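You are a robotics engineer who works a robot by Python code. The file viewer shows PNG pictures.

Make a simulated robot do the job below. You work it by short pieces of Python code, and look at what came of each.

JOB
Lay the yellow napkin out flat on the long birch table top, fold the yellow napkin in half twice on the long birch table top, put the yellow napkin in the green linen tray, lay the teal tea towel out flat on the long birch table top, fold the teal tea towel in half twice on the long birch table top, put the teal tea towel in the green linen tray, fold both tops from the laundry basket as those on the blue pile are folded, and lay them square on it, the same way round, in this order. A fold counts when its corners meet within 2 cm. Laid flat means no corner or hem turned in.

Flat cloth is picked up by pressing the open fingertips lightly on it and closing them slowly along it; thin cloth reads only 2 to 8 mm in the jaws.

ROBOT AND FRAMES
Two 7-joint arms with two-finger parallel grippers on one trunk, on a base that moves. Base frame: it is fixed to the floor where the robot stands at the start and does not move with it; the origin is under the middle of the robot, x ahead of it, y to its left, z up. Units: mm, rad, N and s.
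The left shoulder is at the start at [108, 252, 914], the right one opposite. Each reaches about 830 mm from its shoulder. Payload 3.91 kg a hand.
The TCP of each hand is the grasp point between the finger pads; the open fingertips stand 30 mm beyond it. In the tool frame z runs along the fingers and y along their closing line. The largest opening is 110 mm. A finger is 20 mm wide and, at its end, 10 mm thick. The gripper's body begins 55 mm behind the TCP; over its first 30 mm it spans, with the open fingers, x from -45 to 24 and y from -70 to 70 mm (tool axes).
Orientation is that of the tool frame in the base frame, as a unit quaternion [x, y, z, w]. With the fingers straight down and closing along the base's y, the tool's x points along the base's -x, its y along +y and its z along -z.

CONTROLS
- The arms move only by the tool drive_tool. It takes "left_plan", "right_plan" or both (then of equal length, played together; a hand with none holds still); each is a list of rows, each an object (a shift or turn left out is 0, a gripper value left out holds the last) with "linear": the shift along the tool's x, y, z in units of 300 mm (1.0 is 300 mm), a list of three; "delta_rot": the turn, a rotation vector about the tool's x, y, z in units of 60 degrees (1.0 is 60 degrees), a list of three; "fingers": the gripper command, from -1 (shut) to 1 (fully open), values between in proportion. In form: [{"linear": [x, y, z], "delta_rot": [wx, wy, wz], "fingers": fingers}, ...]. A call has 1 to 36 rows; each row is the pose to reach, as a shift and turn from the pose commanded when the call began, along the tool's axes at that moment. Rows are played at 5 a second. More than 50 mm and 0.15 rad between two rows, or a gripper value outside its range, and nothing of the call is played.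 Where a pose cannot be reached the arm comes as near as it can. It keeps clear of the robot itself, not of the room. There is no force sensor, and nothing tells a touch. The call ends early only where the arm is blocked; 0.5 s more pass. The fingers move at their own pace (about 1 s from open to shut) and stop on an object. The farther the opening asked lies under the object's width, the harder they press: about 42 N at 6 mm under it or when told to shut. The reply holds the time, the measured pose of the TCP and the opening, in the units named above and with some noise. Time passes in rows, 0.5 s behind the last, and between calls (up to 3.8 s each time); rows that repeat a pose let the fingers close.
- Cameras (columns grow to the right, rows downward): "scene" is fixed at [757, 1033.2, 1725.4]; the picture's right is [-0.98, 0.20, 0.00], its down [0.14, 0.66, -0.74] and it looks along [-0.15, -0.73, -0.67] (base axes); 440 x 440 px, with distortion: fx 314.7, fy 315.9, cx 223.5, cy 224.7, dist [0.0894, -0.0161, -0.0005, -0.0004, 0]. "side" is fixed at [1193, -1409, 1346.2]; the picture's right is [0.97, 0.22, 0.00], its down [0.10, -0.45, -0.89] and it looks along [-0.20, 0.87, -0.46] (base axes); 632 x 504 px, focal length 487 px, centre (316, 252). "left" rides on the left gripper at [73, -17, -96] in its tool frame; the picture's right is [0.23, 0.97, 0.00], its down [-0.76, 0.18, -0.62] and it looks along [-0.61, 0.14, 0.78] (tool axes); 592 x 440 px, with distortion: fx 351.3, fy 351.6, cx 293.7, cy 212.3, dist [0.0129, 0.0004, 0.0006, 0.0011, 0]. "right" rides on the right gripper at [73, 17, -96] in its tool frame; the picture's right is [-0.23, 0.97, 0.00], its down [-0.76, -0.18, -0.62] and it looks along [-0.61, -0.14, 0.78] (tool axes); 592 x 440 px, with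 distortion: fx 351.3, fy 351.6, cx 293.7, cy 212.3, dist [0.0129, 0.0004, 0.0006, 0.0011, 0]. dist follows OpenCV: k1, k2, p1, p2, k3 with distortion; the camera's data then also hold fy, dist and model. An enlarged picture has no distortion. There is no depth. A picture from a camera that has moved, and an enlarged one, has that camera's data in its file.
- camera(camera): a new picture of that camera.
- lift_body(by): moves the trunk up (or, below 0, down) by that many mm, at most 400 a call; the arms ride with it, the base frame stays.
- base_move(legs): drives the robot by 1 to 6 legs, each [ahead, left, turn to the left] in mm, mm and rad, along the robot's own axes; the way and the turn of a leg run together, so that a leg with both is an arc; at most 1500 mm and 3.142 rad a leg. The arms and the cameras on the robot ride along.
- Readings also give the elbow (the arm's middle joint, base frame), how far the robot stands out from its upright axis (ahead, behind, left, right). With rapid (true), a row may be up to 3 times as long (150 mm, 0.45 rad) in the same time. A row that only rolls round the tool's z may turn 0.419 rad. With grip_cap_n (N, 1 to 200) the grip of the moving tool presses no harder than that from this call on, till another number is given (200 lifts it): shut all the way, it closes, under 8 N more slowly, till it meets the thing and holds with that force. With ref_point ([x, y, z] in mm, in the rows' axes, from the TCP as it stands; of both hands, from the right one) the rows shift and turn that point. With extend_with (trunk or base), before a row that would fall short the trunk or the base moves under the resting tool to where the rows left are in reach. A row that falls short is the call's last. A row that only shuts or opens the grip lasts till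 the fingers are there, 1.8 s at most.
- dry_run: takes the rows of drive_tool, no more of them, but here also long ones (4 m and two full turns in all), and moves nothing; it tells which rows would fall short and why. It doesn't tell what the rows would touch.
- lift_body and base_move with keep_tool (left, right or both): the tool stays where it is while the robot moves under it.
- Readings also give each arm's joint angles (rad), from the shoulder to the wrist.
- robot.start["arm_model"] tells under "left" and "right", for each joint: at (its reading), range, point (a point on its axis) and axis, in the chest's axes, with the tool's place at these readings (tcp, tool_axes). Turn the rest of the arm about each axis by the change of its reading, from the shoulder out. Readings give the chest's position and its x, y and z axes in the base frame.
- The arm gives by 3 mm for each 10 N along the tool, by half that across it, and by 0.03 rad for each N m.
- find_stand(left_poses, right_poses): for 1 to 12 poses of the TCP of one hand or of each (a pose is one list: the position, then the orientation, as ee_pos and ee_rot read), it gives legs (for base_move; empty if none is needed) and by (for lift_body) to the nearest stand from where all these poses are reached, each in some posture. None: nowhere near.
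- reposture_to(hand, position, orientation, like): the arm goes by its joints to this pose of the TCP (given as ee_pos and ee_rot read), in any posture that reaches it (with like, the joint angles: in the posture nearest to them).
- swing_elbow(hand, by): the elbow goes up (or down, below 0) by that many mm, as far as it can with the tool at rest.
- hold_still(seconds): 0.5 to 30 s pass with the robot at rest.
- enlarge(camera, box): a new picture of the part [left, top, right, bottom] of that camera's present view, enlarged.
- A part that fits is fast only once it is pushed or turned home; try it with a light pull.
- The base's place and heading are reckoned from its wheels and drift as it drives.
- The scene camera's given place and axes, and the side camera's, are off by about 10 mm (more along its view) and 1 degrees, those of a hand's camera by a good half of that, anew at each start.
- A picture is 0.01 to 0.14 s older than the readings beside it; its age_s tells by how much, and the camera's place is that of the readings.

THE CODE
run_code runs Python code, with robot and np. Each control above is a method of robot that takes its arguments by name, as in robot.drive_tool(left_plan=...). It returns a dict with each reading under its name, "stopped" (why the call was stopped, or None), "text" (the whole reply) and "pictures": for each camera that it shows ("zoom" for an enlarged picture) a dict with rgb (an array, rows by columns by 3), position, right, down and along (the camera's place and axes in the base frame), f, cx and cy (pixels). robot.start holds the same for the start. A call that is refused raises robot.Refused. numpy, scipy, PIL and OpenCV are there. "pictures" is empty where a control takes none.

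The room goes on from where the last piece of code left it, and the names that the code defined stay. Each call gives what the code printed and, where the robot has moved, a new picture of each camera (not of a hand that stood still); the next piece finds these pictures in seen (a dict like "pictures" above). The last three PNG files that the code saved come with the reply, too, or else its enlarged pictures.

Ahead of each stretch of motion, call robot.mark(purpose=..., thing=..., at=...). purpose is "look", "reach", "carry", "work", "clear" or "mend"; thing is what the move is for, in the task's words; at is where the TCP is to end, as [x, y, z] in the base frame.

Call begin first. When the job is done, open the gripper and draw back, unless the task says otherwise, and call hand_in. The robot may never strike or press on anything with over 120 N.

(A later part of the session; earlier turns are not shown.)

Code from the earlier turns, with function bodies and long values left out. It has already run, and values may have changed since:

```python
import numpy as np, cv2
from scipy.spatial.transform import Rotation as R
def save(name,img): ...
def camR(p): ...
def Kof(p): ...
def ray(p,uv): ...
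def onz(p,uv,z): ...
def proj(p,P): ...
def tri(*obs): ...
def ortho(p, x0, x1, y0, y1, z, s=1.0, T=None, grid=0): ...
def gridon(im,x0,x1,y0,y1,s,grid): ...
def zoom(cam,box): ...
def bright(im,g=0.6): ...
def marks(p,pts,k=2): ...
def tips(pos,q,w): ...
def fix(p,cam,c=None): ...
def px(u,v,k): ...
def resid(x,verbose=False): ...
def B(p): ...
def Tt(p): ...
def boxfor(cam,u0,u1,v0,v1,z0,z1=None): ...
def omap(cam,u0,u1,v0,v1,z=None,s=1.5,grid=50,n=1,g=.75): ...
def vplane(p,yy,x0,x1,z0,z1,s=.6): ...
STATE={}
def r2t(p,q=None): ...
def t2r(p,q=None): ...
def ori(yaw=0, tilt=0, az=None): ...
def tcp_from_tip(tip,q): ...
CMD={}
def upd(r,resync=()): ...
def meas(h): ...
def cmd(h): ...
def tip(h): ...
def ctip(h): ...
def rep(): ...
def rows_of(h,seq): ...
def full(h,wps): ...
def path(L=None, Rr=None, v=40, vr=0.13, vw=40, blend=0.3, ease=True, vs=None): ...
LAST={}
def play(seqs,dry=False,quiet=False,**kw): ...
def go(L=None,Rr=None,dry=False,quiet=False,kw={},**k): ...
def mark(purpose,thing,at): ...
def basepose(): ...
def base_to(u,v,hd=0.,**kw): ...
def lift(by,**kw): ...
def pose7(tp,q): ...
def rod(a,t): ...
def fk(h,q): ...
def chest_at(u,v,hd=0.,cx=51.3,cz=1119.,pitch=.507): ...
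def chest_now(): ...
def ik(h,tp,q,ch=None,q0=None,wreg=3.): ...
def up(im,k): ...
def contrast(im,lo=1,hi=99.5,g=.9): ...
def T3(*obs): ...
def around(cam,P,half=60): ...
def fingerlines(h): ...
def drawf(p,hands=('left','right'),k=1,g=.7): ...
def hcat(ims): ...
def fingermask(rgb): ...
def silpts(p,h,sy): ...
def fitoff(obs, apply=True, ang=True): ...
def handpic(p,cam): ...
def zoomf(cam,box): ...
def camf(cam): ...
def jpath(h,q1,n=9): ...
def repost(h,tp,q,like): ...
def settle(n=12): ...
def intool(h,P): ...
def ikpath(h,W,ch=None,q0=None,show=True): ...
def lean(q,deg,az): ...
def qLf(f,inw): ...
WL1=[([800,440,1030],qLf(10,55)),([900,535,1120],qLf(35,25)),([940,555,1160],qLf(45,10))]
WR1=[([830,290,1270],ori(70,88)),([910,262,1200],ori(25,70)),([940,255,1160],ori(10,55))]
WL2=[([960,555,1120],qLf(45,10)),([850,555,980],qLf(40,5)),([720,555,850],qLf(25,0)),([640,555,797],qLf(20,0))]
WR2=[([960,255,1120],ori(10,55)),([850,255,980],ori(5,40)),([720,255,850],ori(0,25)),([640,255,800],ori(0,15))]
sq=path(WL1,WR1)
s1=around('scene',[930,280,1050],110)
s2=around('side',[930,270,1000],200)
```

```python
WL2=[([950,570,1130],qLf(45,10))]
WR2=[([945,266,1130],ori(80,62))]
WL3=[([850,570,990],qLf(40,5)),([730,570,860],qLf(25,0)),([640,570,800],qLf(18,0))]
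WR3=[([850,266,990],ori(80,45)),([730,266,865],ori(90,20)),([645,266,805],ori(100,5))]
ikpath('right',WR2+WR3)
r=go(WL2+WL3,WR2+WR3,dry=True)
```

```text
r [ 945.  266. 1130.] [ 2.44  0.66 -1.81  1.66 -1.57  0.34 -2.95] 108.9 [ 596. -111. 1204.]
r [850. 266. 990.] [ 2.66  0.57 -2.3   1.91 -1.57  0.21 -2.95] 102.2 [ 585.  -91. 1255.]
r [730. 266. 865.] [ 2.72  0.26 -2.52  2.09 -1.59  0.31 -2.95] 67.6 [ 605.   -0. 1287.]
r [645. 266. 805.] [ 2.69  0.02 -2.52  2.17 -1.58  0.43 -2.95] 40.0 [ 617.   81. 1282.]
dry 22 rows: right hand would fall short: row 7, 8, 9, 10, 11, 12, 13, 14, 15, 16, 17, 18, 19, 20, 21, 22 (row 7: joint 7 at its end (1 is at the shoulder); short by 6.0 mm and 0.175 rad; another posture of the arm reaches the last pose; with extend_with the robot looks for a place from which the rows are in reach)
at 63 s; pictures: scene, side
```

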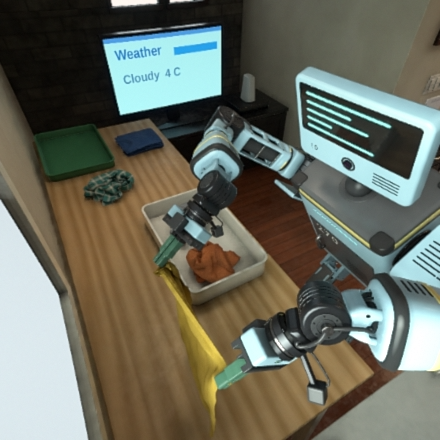

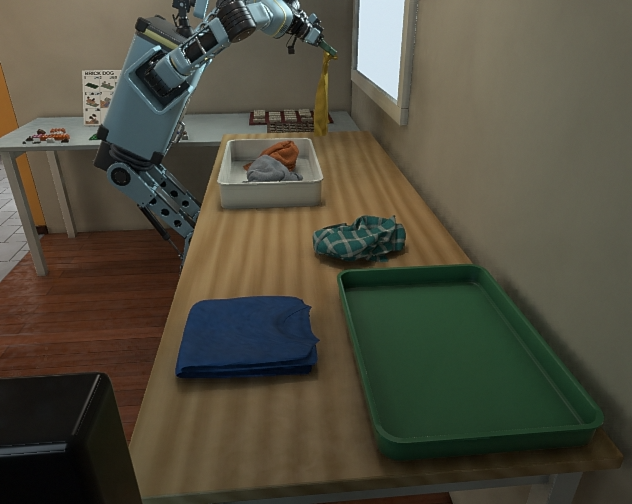

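```python
WL2=[([950,570,1130],qLf(45,10))]
WR2=[([945,266,1130],ori(50,62))]
WR3=[([850,266,990],ori(52,45)),([730,266,865],ori(62,20)),([645,266,805],ori(75,5))]
r=go(WL2+WL3,WR2+WR3,dry=True)
if 'every row' in r['text']:
    mark('work','yellow napkin',[640,570,800]); go(WL2,WR2)
```

```text
dry 18 rows: every row is in reach
l tip [ 950.7  568.3 1132.2] err [ 0.6 -1.7  2.1] 0.004 w 1.7 j [-0.32  2.43  0.97  1.54  1.71 -0.82 -0.83] el [ 536.  770. 1282.]
r tip [ 942.3  267.4 1130.8] err [-3.   1.7  0.8] 0.024 w 1.6 j [ 2.24  0.62 -1.45  1.53 -1.55  0.72 -3.01] el [ 610. -100. 1162.]
at 65 s; pictures: scene, right, left, side
```

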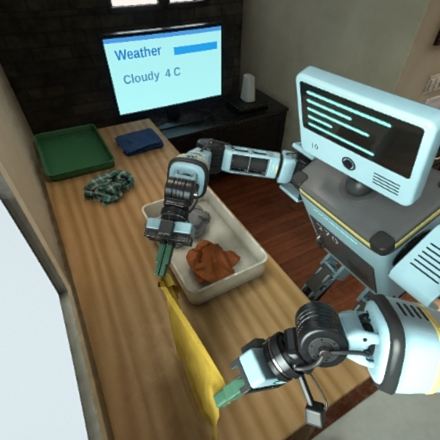

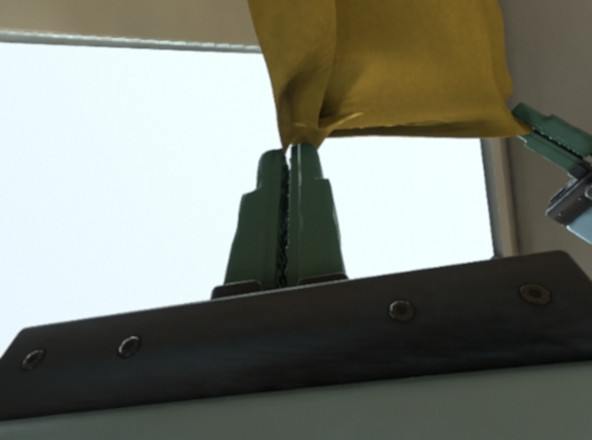

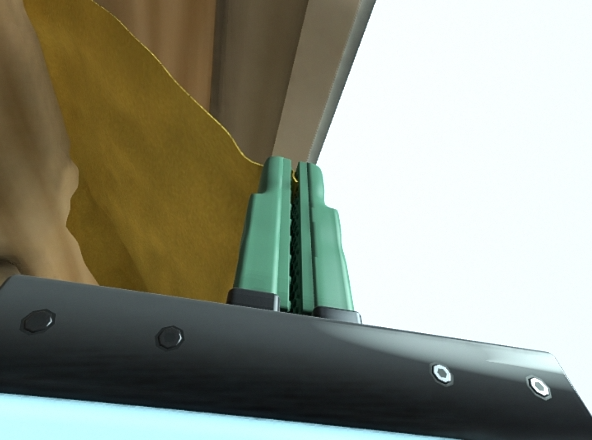

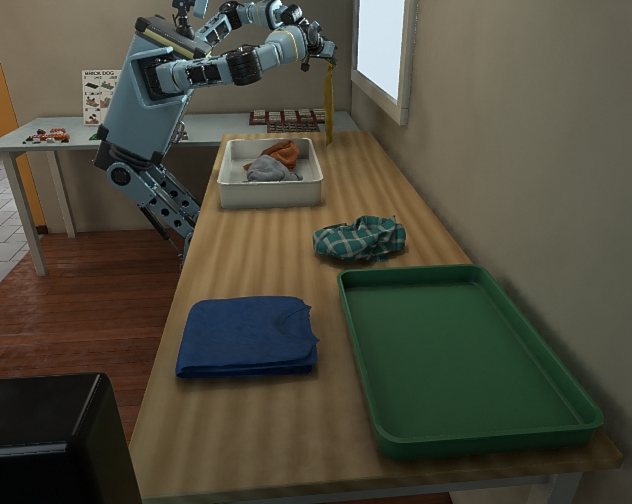

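```python
s1=around('scene',[930,280,1000],130); s2=around('side',[930,270,970],200); l1=zoomf('left',[0,0,300,320])
save('a.png',hcat([up(contrast(s1['rgb']),1.4),up(contrast(s2['rgb']),1.2),up(bright(l1['rgb'],.6),1)]))
```

```text
at 66 s; pictures: a.png
```

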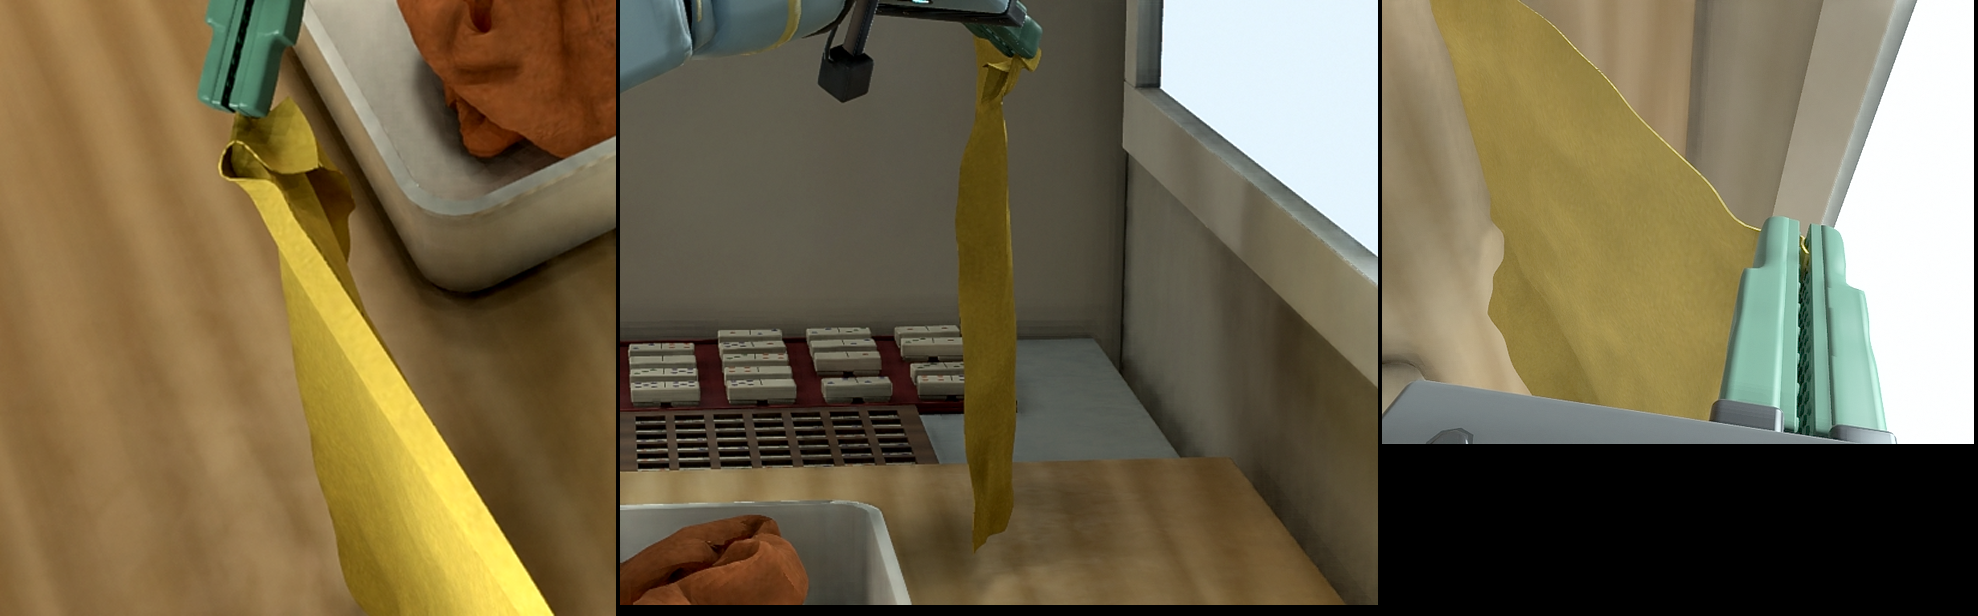

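```python
WL3=[([835,570,1010],qLf(40,5)),([725,570,880],qLf(25,0)),([630,570,797],qLf(14,0))]
WR3=[([835,264,1010],ori(48,45)),([728,264,885],ori(58,20)),([640,264,806],ori(72,5))]
r=go(WL3,WR3,dry=True,v=30)
if 'every row' in r['text']:
    go(WL3,WR3,v=30)
    save('a.png',omap('scene',520,1060,170,640,s=1.8))
```

```text
dry 16 rows: every row is in reach
l tip [630.2 567.8 795.8] err [-0.1 -2.3 -1.3] 0.009 w 1.7 j [-0.59  2.28  0.6   2.48  0.96 -0.99  0.16] el [ 544.  814. 1193.]
r tip [637.5 273.8 810.1] err [-2.5  9.6  4.1] 0.038 w 1.6 j [ 2.14  0.42 -1.89  2.13 -1.73  1.2  -2.63] el [ 647.  -39. 1117.]
at 70 s; pictures: scene, right, left, side, a.png
```

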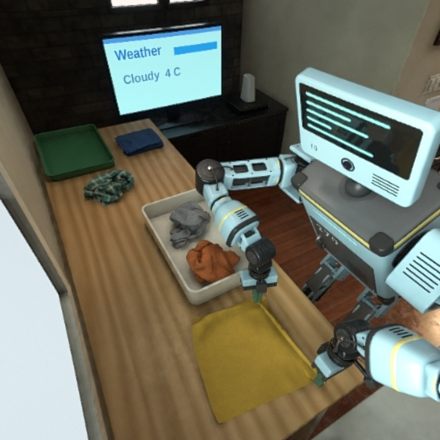

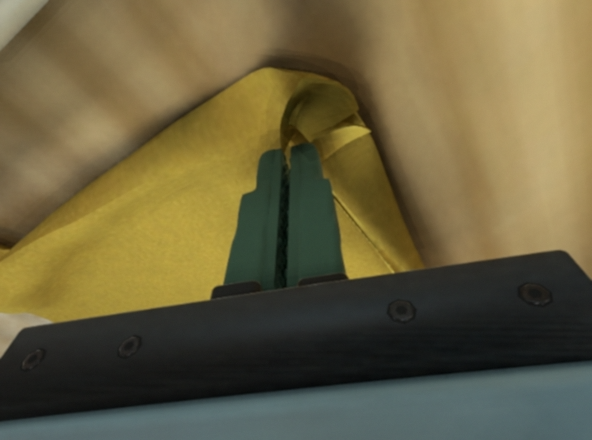

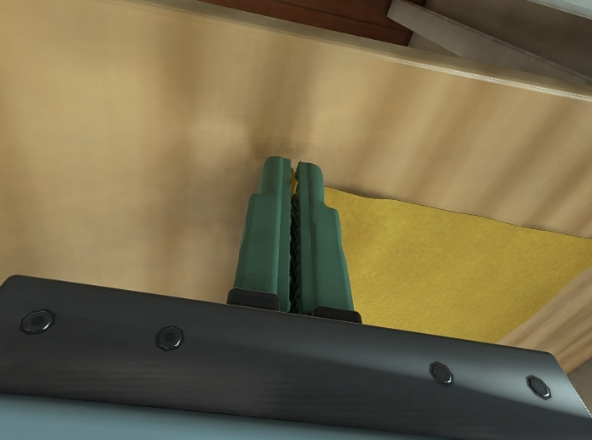

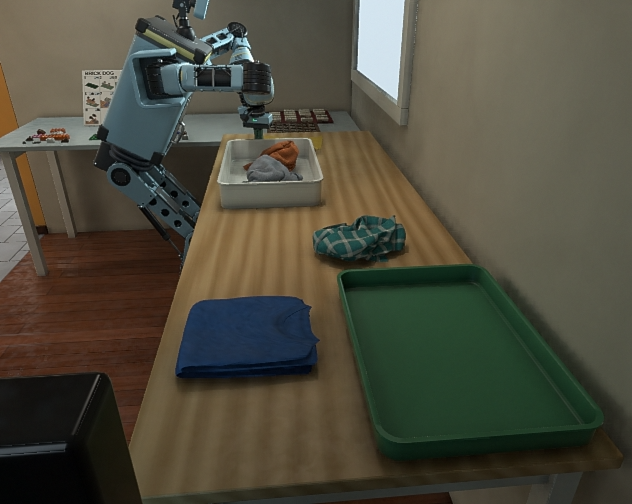

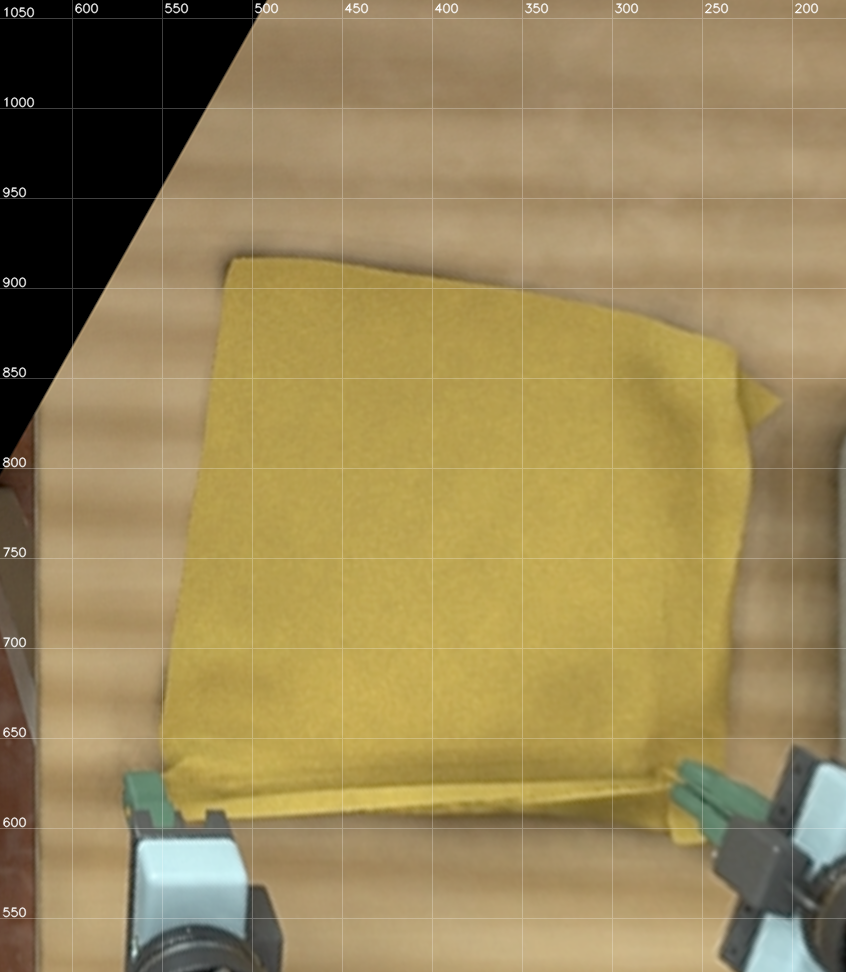

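```python
WL=[([612,572,800],qLf(4,0))]
WR=[([560,274,812],ori(85,0))]
r=go(WL,WR,dry=True,v=20)
if 'every row' in r['text']:
    go(WL,WR,v=20)
    save('a.png',omap('scene',480,1000,170,640,s=1.8))
```

```text
dry 6 rows: every row is in reach
l tip [613.5 571.8 800. ] err [ 1.4 -0.2 -0. ] 0.006 w 1.7 j [-0.53  2.3   0.58  2.42  1.27 -0.93 -0.04] el [ 541.  812. 1206.]
r tip [559.1 286.6 816.9] err [-0.8 12.4  4.9] 0.033 w 1.8 j [ 2.15  0.28 -1.89  2.28 -1.72  1.3  -2.58] el [ 656.    5. 1122.]
at 71 s; pictures: scene, right, left, side, a.png
```

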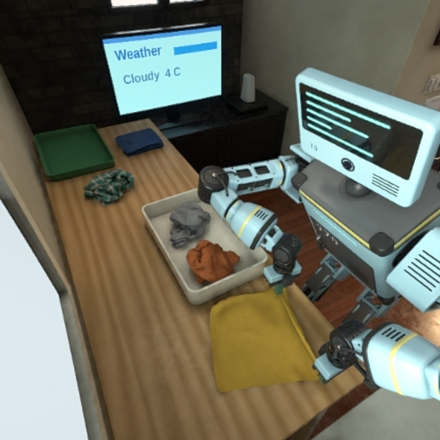

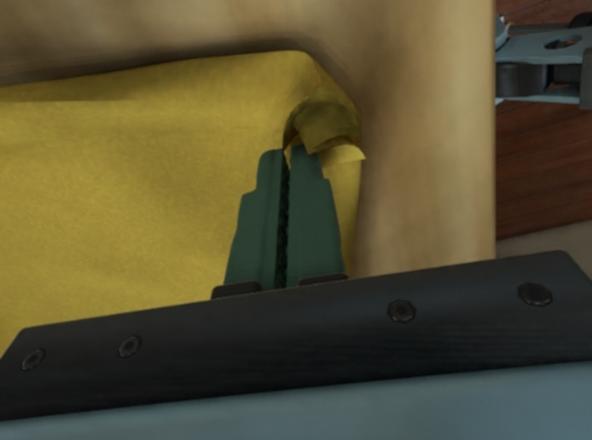

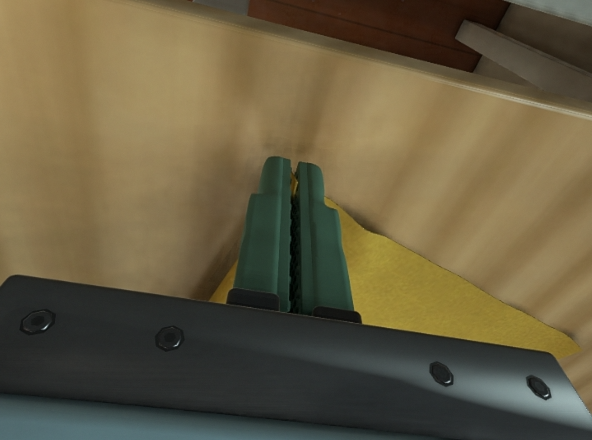

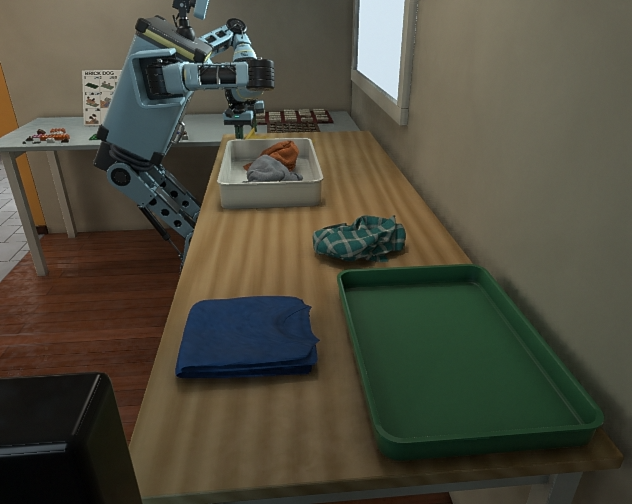

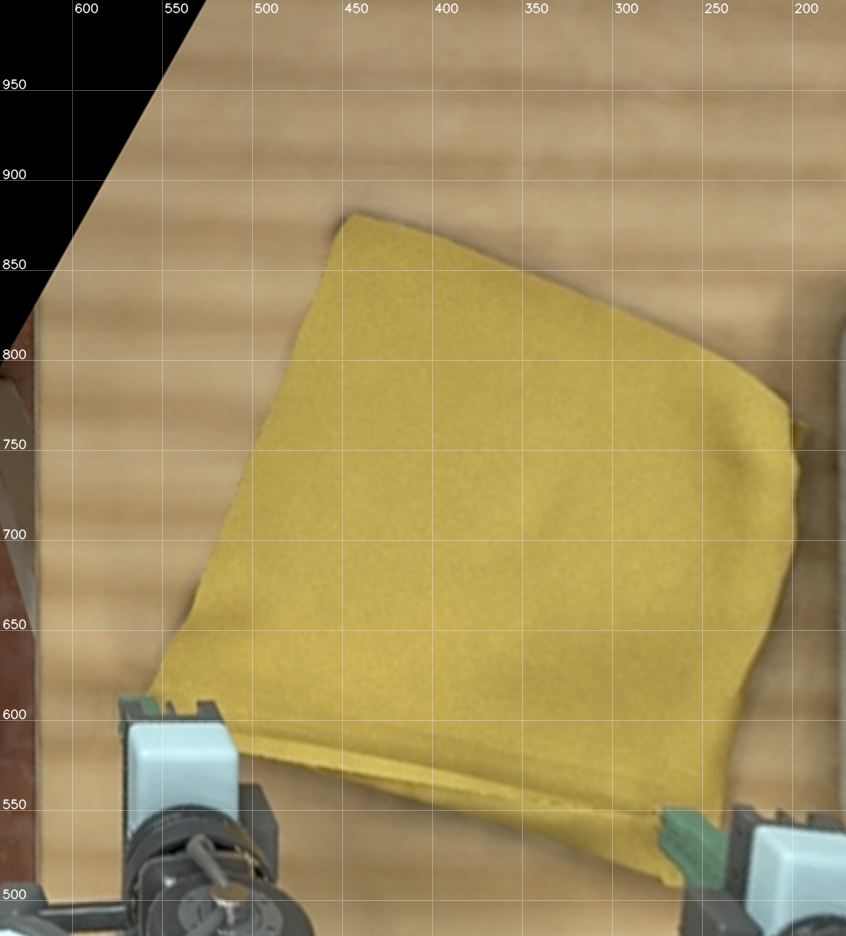

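```python
print(LAST['r']['text'][:300])
z=around('scene',[590,230,960],130); 
mark('clear','yellow napkin',[600,280,900])
go(Rr=[([560,278,812],ori(82,0),30),([570,280,850],ori(65,0),40),([610,280,900],ori(30,5),40)],vw=15)
save('b.png',up(bright(z['rgb']),1.5))
save('a.png',omap('scene',470,950,150,640,s=1.8))
```

```text
t: 71.3
left_ee_pos: [405.2, 733.8, 829.9]
left_ee_rot: [0.582, 0.812, 0.029, 0.022]
left_grip_width: 1.7
left_joint angles: [-0.531, 2.3, 0.581, 2.423, 1.274, -0.929, -0.044]
left_elbow: [262.6, 939.7, 1206.1]
right_ee_pos: [446.3, 446.6, 846.9]
right_ee_rot: [0.775, -0.632, -0.003, -0.001]
right_g
l tip [612.8 571.7 798.8] err [ 0.7 -0.3 -1.2] 0.003 w 1.7 j [-0.53  2.3   0.58  2.42  1.28 -0.93 -0.05] el [ 542.  814. 1204.]
r tip [610.  290.7 903.1] err [ 0.2 10.8  3.1] 0.030 w 39.1 j [ 2.3   0.36 -1.72  2.22 -1.52  1.37 -1.78] el [ 644.  -18. 1177.]
at 74 s; pictures: scene, right, side, b.png, a.png
```

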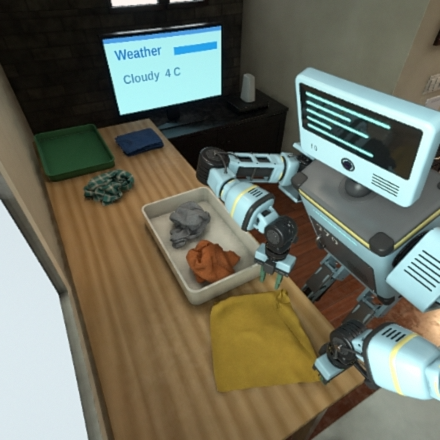

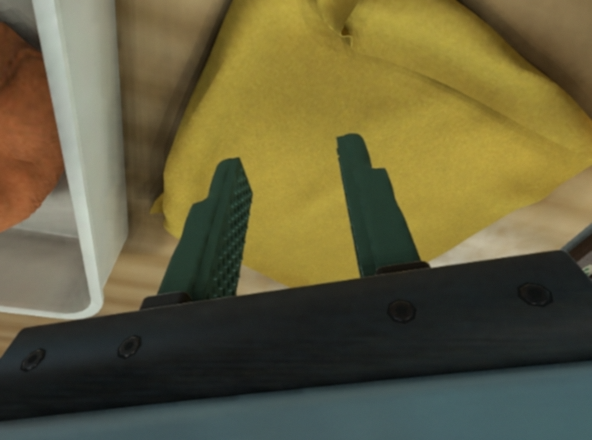

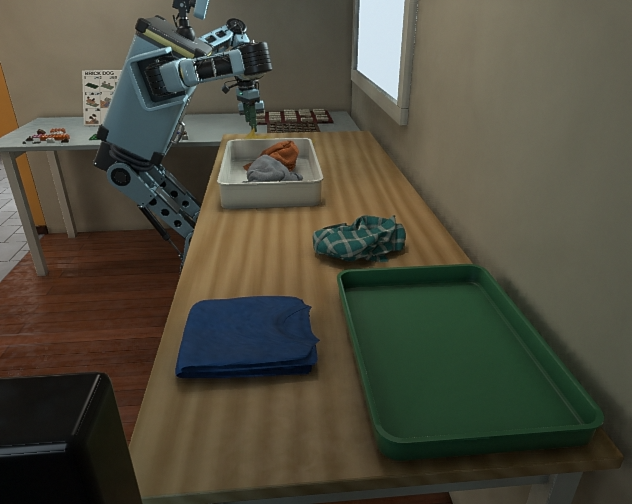

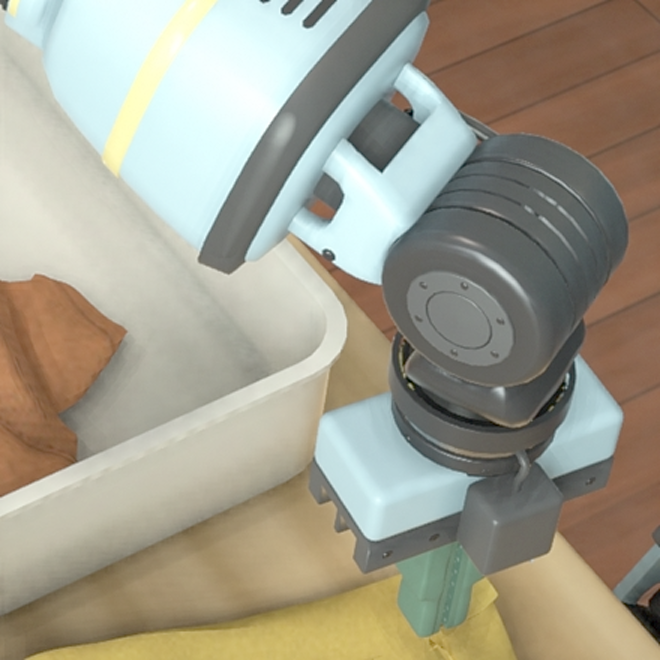

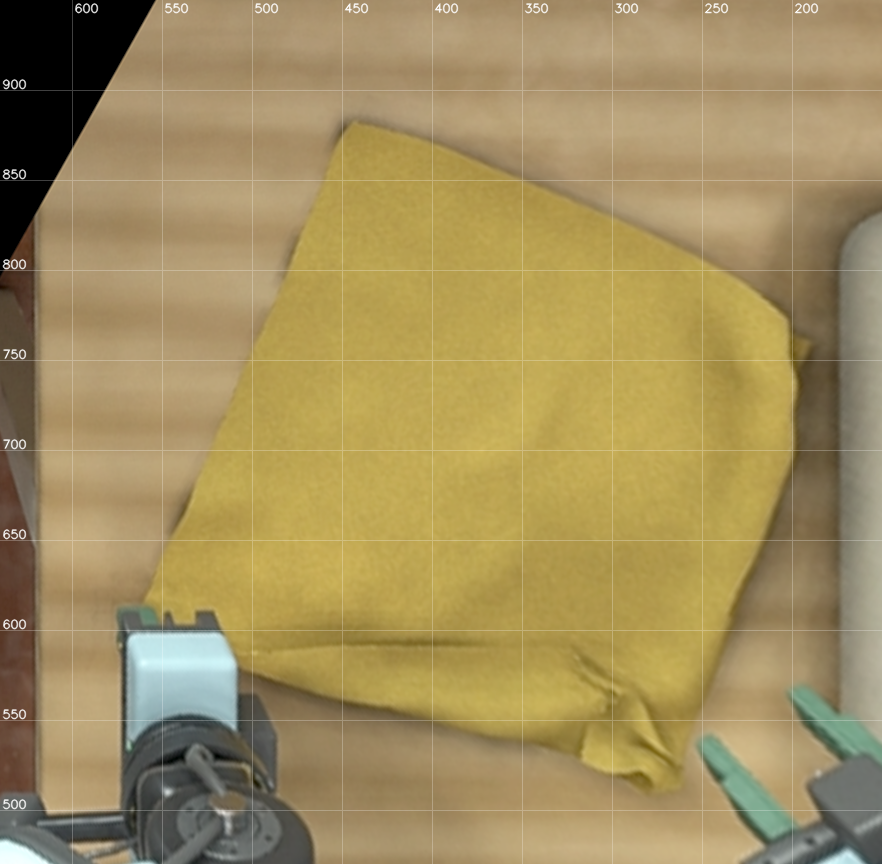

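```python
def sync(*hs):
    r=robot.camera(camera='side'); 
    for h in hs or ('left','right'):
        CMD[h]=(np.array(STATE[h+'_ee_pos'],float),R.from_quat(STATE[h+'_ee_rot']))
print(list(robot.camera(camera='side').keys()))
sync('right'); rep()
s1=around('scene',[555,300,790],65); h1=zoomf('right',[250,0,450,148]); s2=around('side',[555,300,800],80); s3=around('scene',[755,215,790],65); h2=zoomf('right',[110,140,250,245])
save('a.png',hcat([up(contrast(s1['rgb'],g=1.4),1.8),up(contrast(h1['rgb'],g=1.4),1.6)]))
save('b.png',hcat([up(contrast(s3['rgb'],g=1.2),1.4),up(contrast(h2['rgb'],g=1.2),1.3)]))
```

```text
['stopped', 'text', 'taken', 'pictures']
l tip [612.8 571.7 798.8] err [ 0.7 -0.3 -1.2] 0.003 w 1.7 j [-0.53  2.3   0.58  2.42  1.28 -0.93 -0.05] el [ 542.  814. 1204.]
r tip [610.  290.7 903.1] err [0. 0. 0.] 0.000 w 39.1 j [ 2.3   0.36 -1.72  2.22 -1.52  1.37 -1.78] el [ 644.  -18. 1177.]
at 74 s; pictures: a.png, b.png
```

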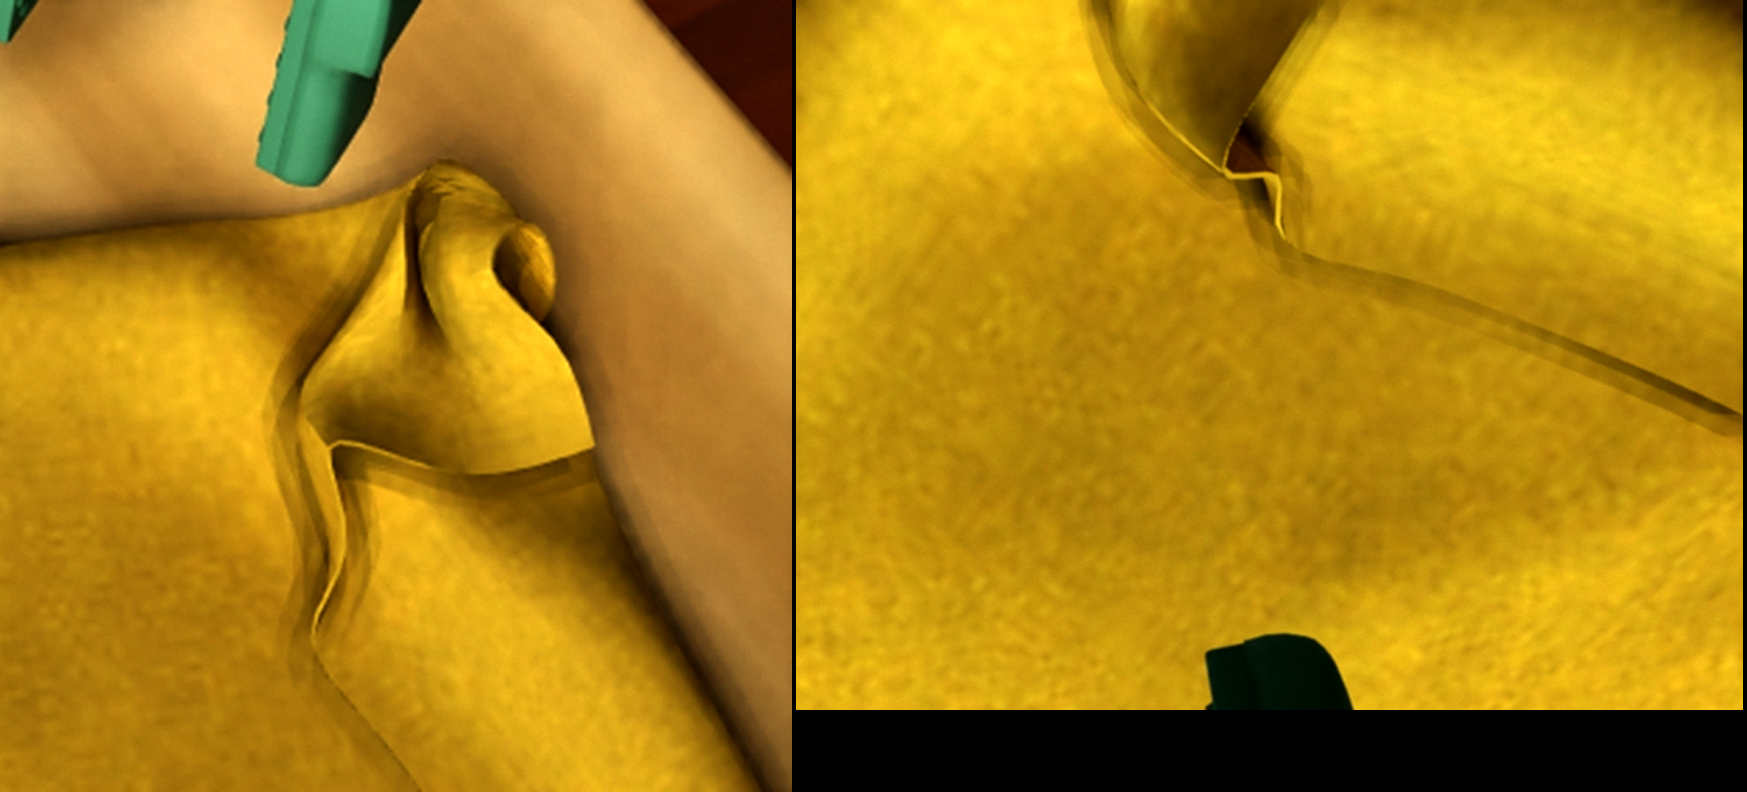

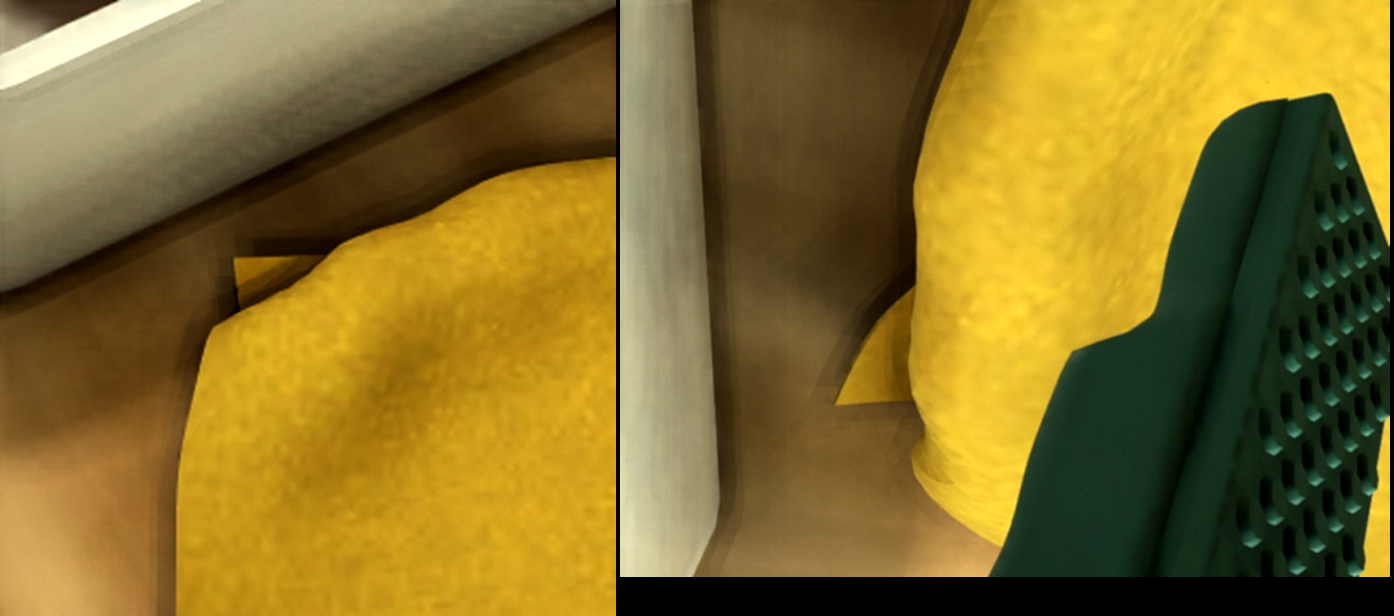

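```python
print('p1',T3((s1,px(300,405,1.8)),(h1,px(1226-796,172,1.6))))
print('p2',T3((s1,px(338,442,1.8)),(h1,px(1226-796,172,1.6))))
print('p3',T3((s1,px(315,640,1.8)),(h1,px(1290-796,245,1.6))))
for z in (795,805,815): print(z,[Tt(onz(s1,px(*q,1.8),z)).round()[:2] for q in [(595,445),(338,442),(300,405),(495,265),(440,165)]])
s2=around('side',[555,300,820],60); l1=zoomf('left',[150,200,330,330])
save('a.png',hcat([up(contrast(s2['rgb']),1.3),up(contrast(l1['rgb']),1.3)]))
```

```text
p1 (array([579. , 307.3, 813.5]), array([3.7, 3.7]))
p2 (array([577.8, 310.9, 808.7]), array([0.2, 0.2]))
p3 (array([590.5, 327.7, 784.4]), array([0.6, 0.6]))
795 [array([535., 325.]), array([571., 304.]), array([572., 296.]), array([528., 289.]), array([524., 269.])]
805 [array([541., 330.]), array([576., 309.]), array([577., 300.]), array([533., 294.]), array([529., 274.])]
815 [array([546., 334.]), array([581., 314.]), array([582., 305.]), array([539., 299.]), array([535., 279.])]
at 74 s; pictures: a.png
```

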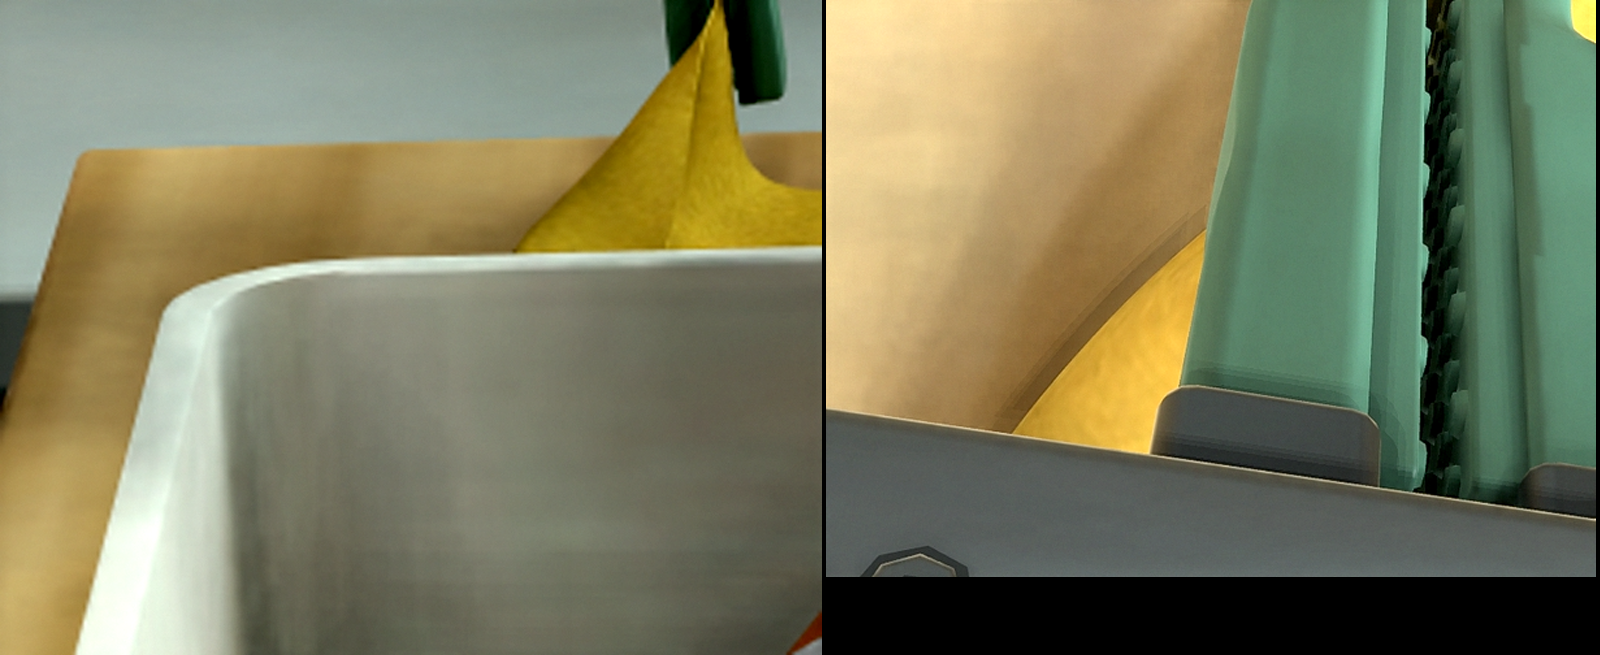

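```python
mark('mend','yellow napkin',[546,318,797])
W=[([547,317,845],ori(-70,0),46)]
r=go(Rr=W,dry=True)
if 'every row' in r['text']:
    go(Rr=W)
    s1=around('scene',[555,310,810],65); h1=around('right',[550,315,805],55)
    save('a.png',hcat([drawf(s1,k=1.7,g=1),drawf(h1,k=1.7,g=.8)]))
```

```text
dry 15 rows: every row is in reach
l tip [613.6 572.2 799.4] err [ 1.5  0.2 -0.6] 0.003 w 1.7 j [-0.52  2.29  0.58  2.43  1.29 -0.94 -0.05] el [ 541.  811. 1203.]
r tip [546.7 315.7 844.4] err [-0.5 -1.3 -0.6] 0.008 w 46.0 j [ 2.2   0.18 -1.8   2.26 -1.62  1.33  0.16] el [ 663.   40. 1140.]
at 78 s; pictures: scene, right, side, a.png
```

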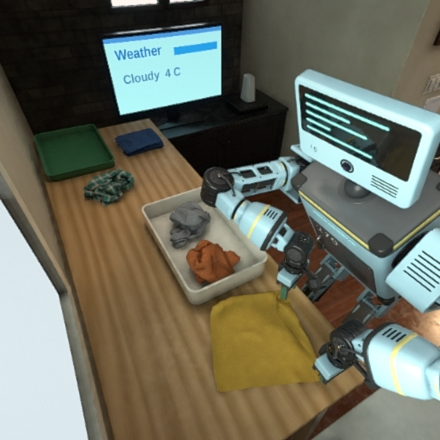

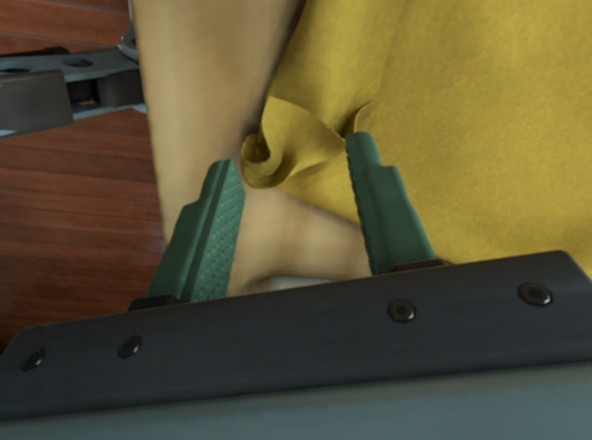

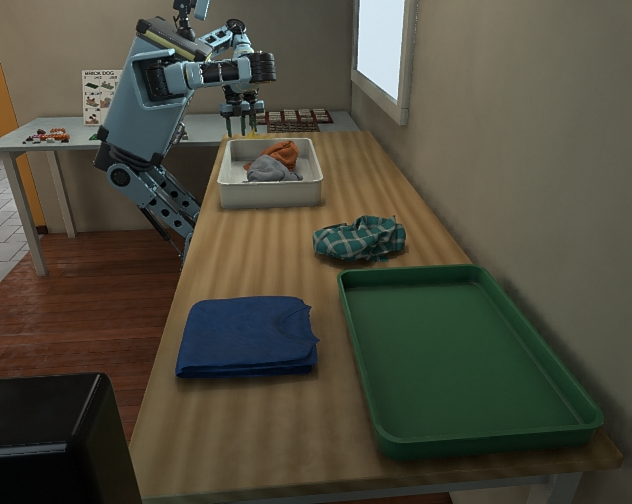

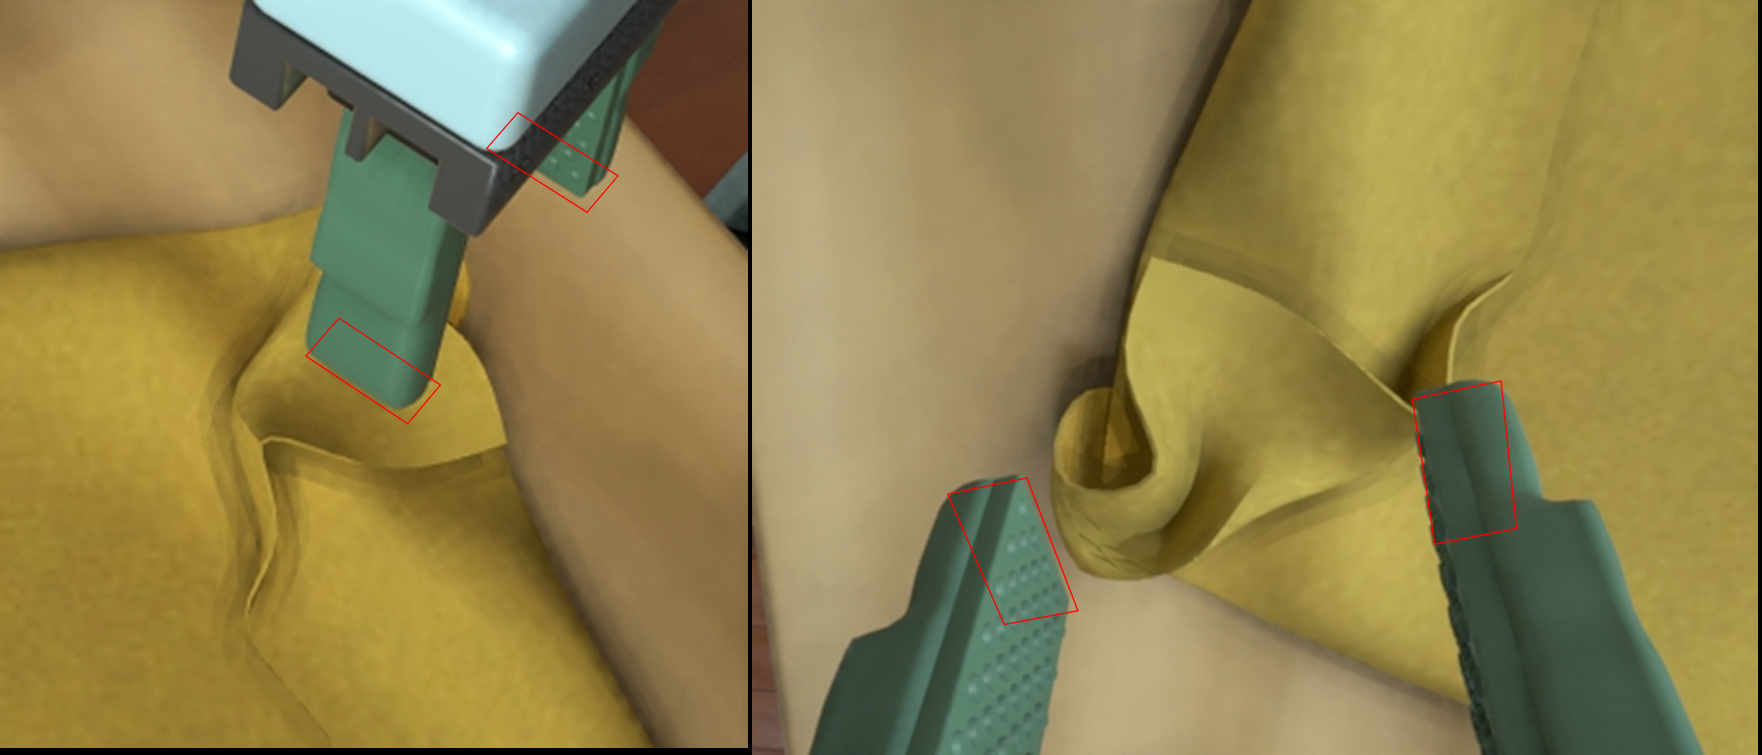

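```python
print('tip',T3((s1,px(507,441,1.7)),(h1,px(1152-752,257,1.7))))
print('hem a',T3((s1,px(400,467,1.7)),(h1,px(1285-752,305,1.7))))
print('hem b',T3((s1,px(483,360,1.7)),(h1,px(1125-752,350,1.7))))
print('fold',T3((s1,px(248,615,1.7)),(h1,px(1510-752,275,1.7))))
s2=around('side',[555,310,820],60); save('a.png',drawf(s2,k=1.2))
```

```text
tip (array([533.3, 324.6, 791.5]), array([1.3, 1.3]))
hem a (array([553.8, 320.3, 793.1]), array([1.2, 1.2]))
hem b (array([530.3, 312.3, 797.9]), array([1.3, 1.3]))
fold (array([589.3, 325.8, 782.6]), array([0.5, 0.5]))
at 78 s; pictures: a.png
```

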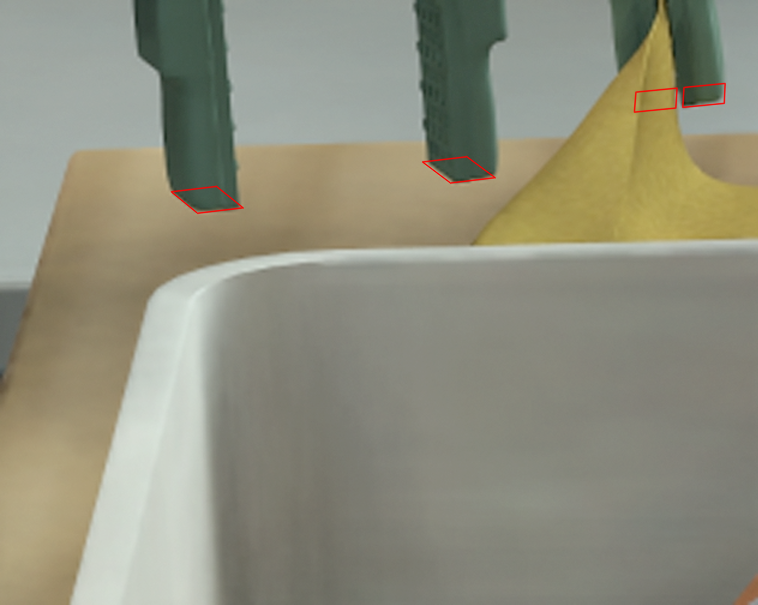

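```python
WL=[([690,545,950],lean(ori(-105,0),25,0)),([790,480,1150],ori(-145,55,az=0)),([850,430,1290],ori(-170,70,az=10))]
WR=[([570,290,900],ori(-80,0),40),([640,270,960],ori(-115,35,az=35),35),([700,290,985],ori(-145,62,az=35),30)]
ikpath('left',WL); ikpath('right',WR)
r=go(WL,WR,dry=True)
```

```text
l [690. 545. 950.] [-0.21  2.27  0.81  2.46  1.39 -1.09 -0.3 ] 2.9 [ 498.  814. 1265.]
l [ 790.  480. 1150.] [-0.04  2.48  1.04  2.21  1.3  -1.15 -0.93] 0.0 [ 488.  758. 1335.]
l [ 850.  430. 1290.] [-0.38  2.52  1.57  1.96  1.   -1.45 -1.72] 45.6 [ 552.  745. 1287.]
r [570. 290. 900.] [ 2.3   0.31 -1.71  2.27 -1.45  1.39  0.19] 0.0 [ 651.   -3. 1173.]
r [640. 270. 960.] [ 2.32  0.59 -1.61  2.46 -1.91  1.32  0.82] 20.0 [ 617.  -91. 1171.]
r [700. 290. 985.] [ 1.95  0.67 -1.47  2.46 -2.57  1.27  1.27] 31.4 [ 609. -114. 1071.]
dry 18 rows: left hand would fall short: row 15, 16, 17, 18 (row 15: joint 2 at its end (1 is at the shoulder); short by 6.0 mm and 0.017 rad; another posture of the arm reaches the last pose; with extend_with the robot looks for a place from which the rows are in reach)
right hand would fall short: row 11, 12, 13, 14, 15, 16, 17, 18 (row 11: joint 4 at its end (1 is at the shoulder); short by 5.0 mm and 0.07 rad; the last pose is in reach with the trunk moved by 50.0 mm; with extend_with the robot looks for a place from which the rows are in reach)
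at 78 s; pictures: scene, side
```

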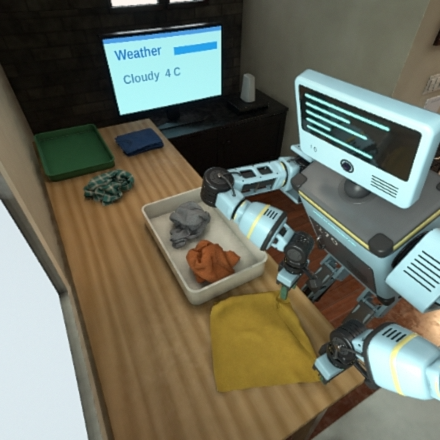

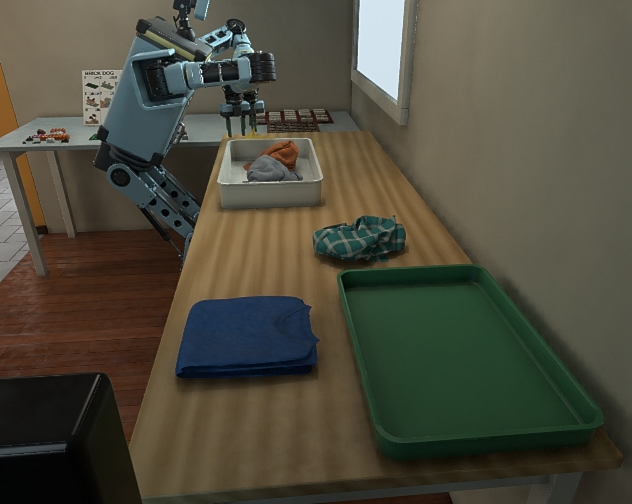

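```python
WL=[([710,555,950],lean(ori(-105,0),22,0)),([830,530,1150],ori(-145,55,az=0)),([890,510,1285],ori(-170,75,az=10))]
WR=[([590,290,900],ori(-80,0),40),([690,310,960],ori(-115,30,az=35),35),([770,400,990],ori(-145,55,az=35),30)]
r=go(WL,WR,dry=True)
if 'every row' in r['text']:
    mark('mend','yellow napkin',[890,510,1285]); go(WL,WR)
```

```text
dry 18 rows: every row is in reach
l tip [ 890.5  510.4 1285.3] err [0.5 0.3 0.2] 0.006 w 1.7 j [-0.16  2.56  1.17  1.84  1.   -1.27 -1.62] el [ 517.  734. 1331.]
r tip [767.3 399.7 991.4] err [-2.7 -0.5  1.3] 0.009 w 30.5 j [ 2.13  0.34 -1.59  2.12 -2.46  1.22  1.36] el [ 654.  -12. 1126.]
at 82 s; pictures: scene, right, left, side
```

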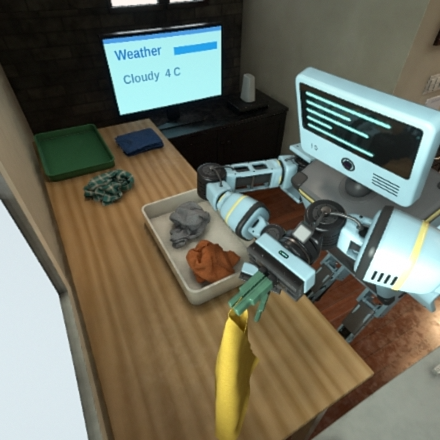

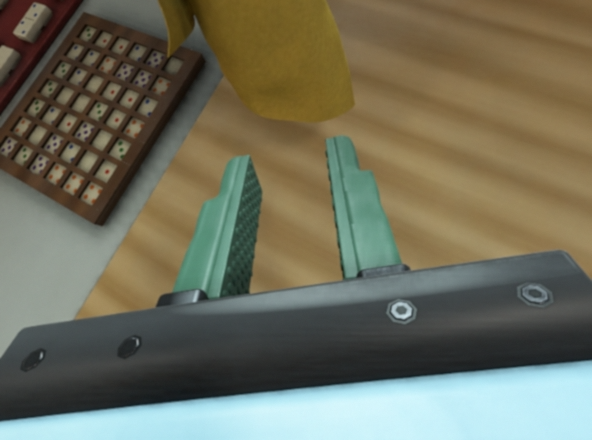

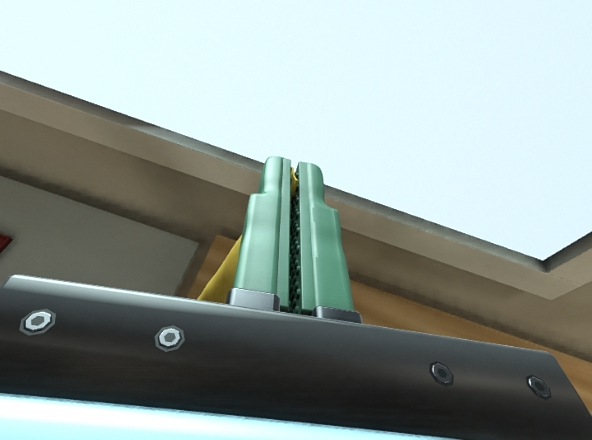

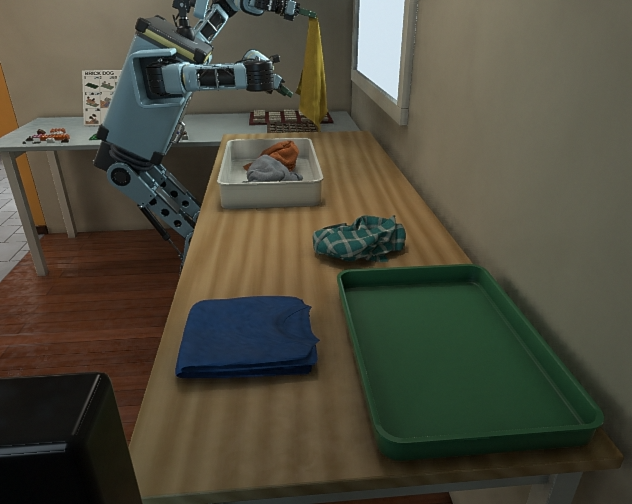

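```python
s1=around('scene',[890,500,1050],200); s2=around('side',[890,500,1050],260); h1=camf('right')
save('a.png',hcat([up(contrast(s1['rgb']),1.7),up(contrast(s2['rgb']),1.5)])); save('b.png',up(bright(h1['rgb']),1.6))
```

```text
at 86 s; pictures: a.png, b.png
```

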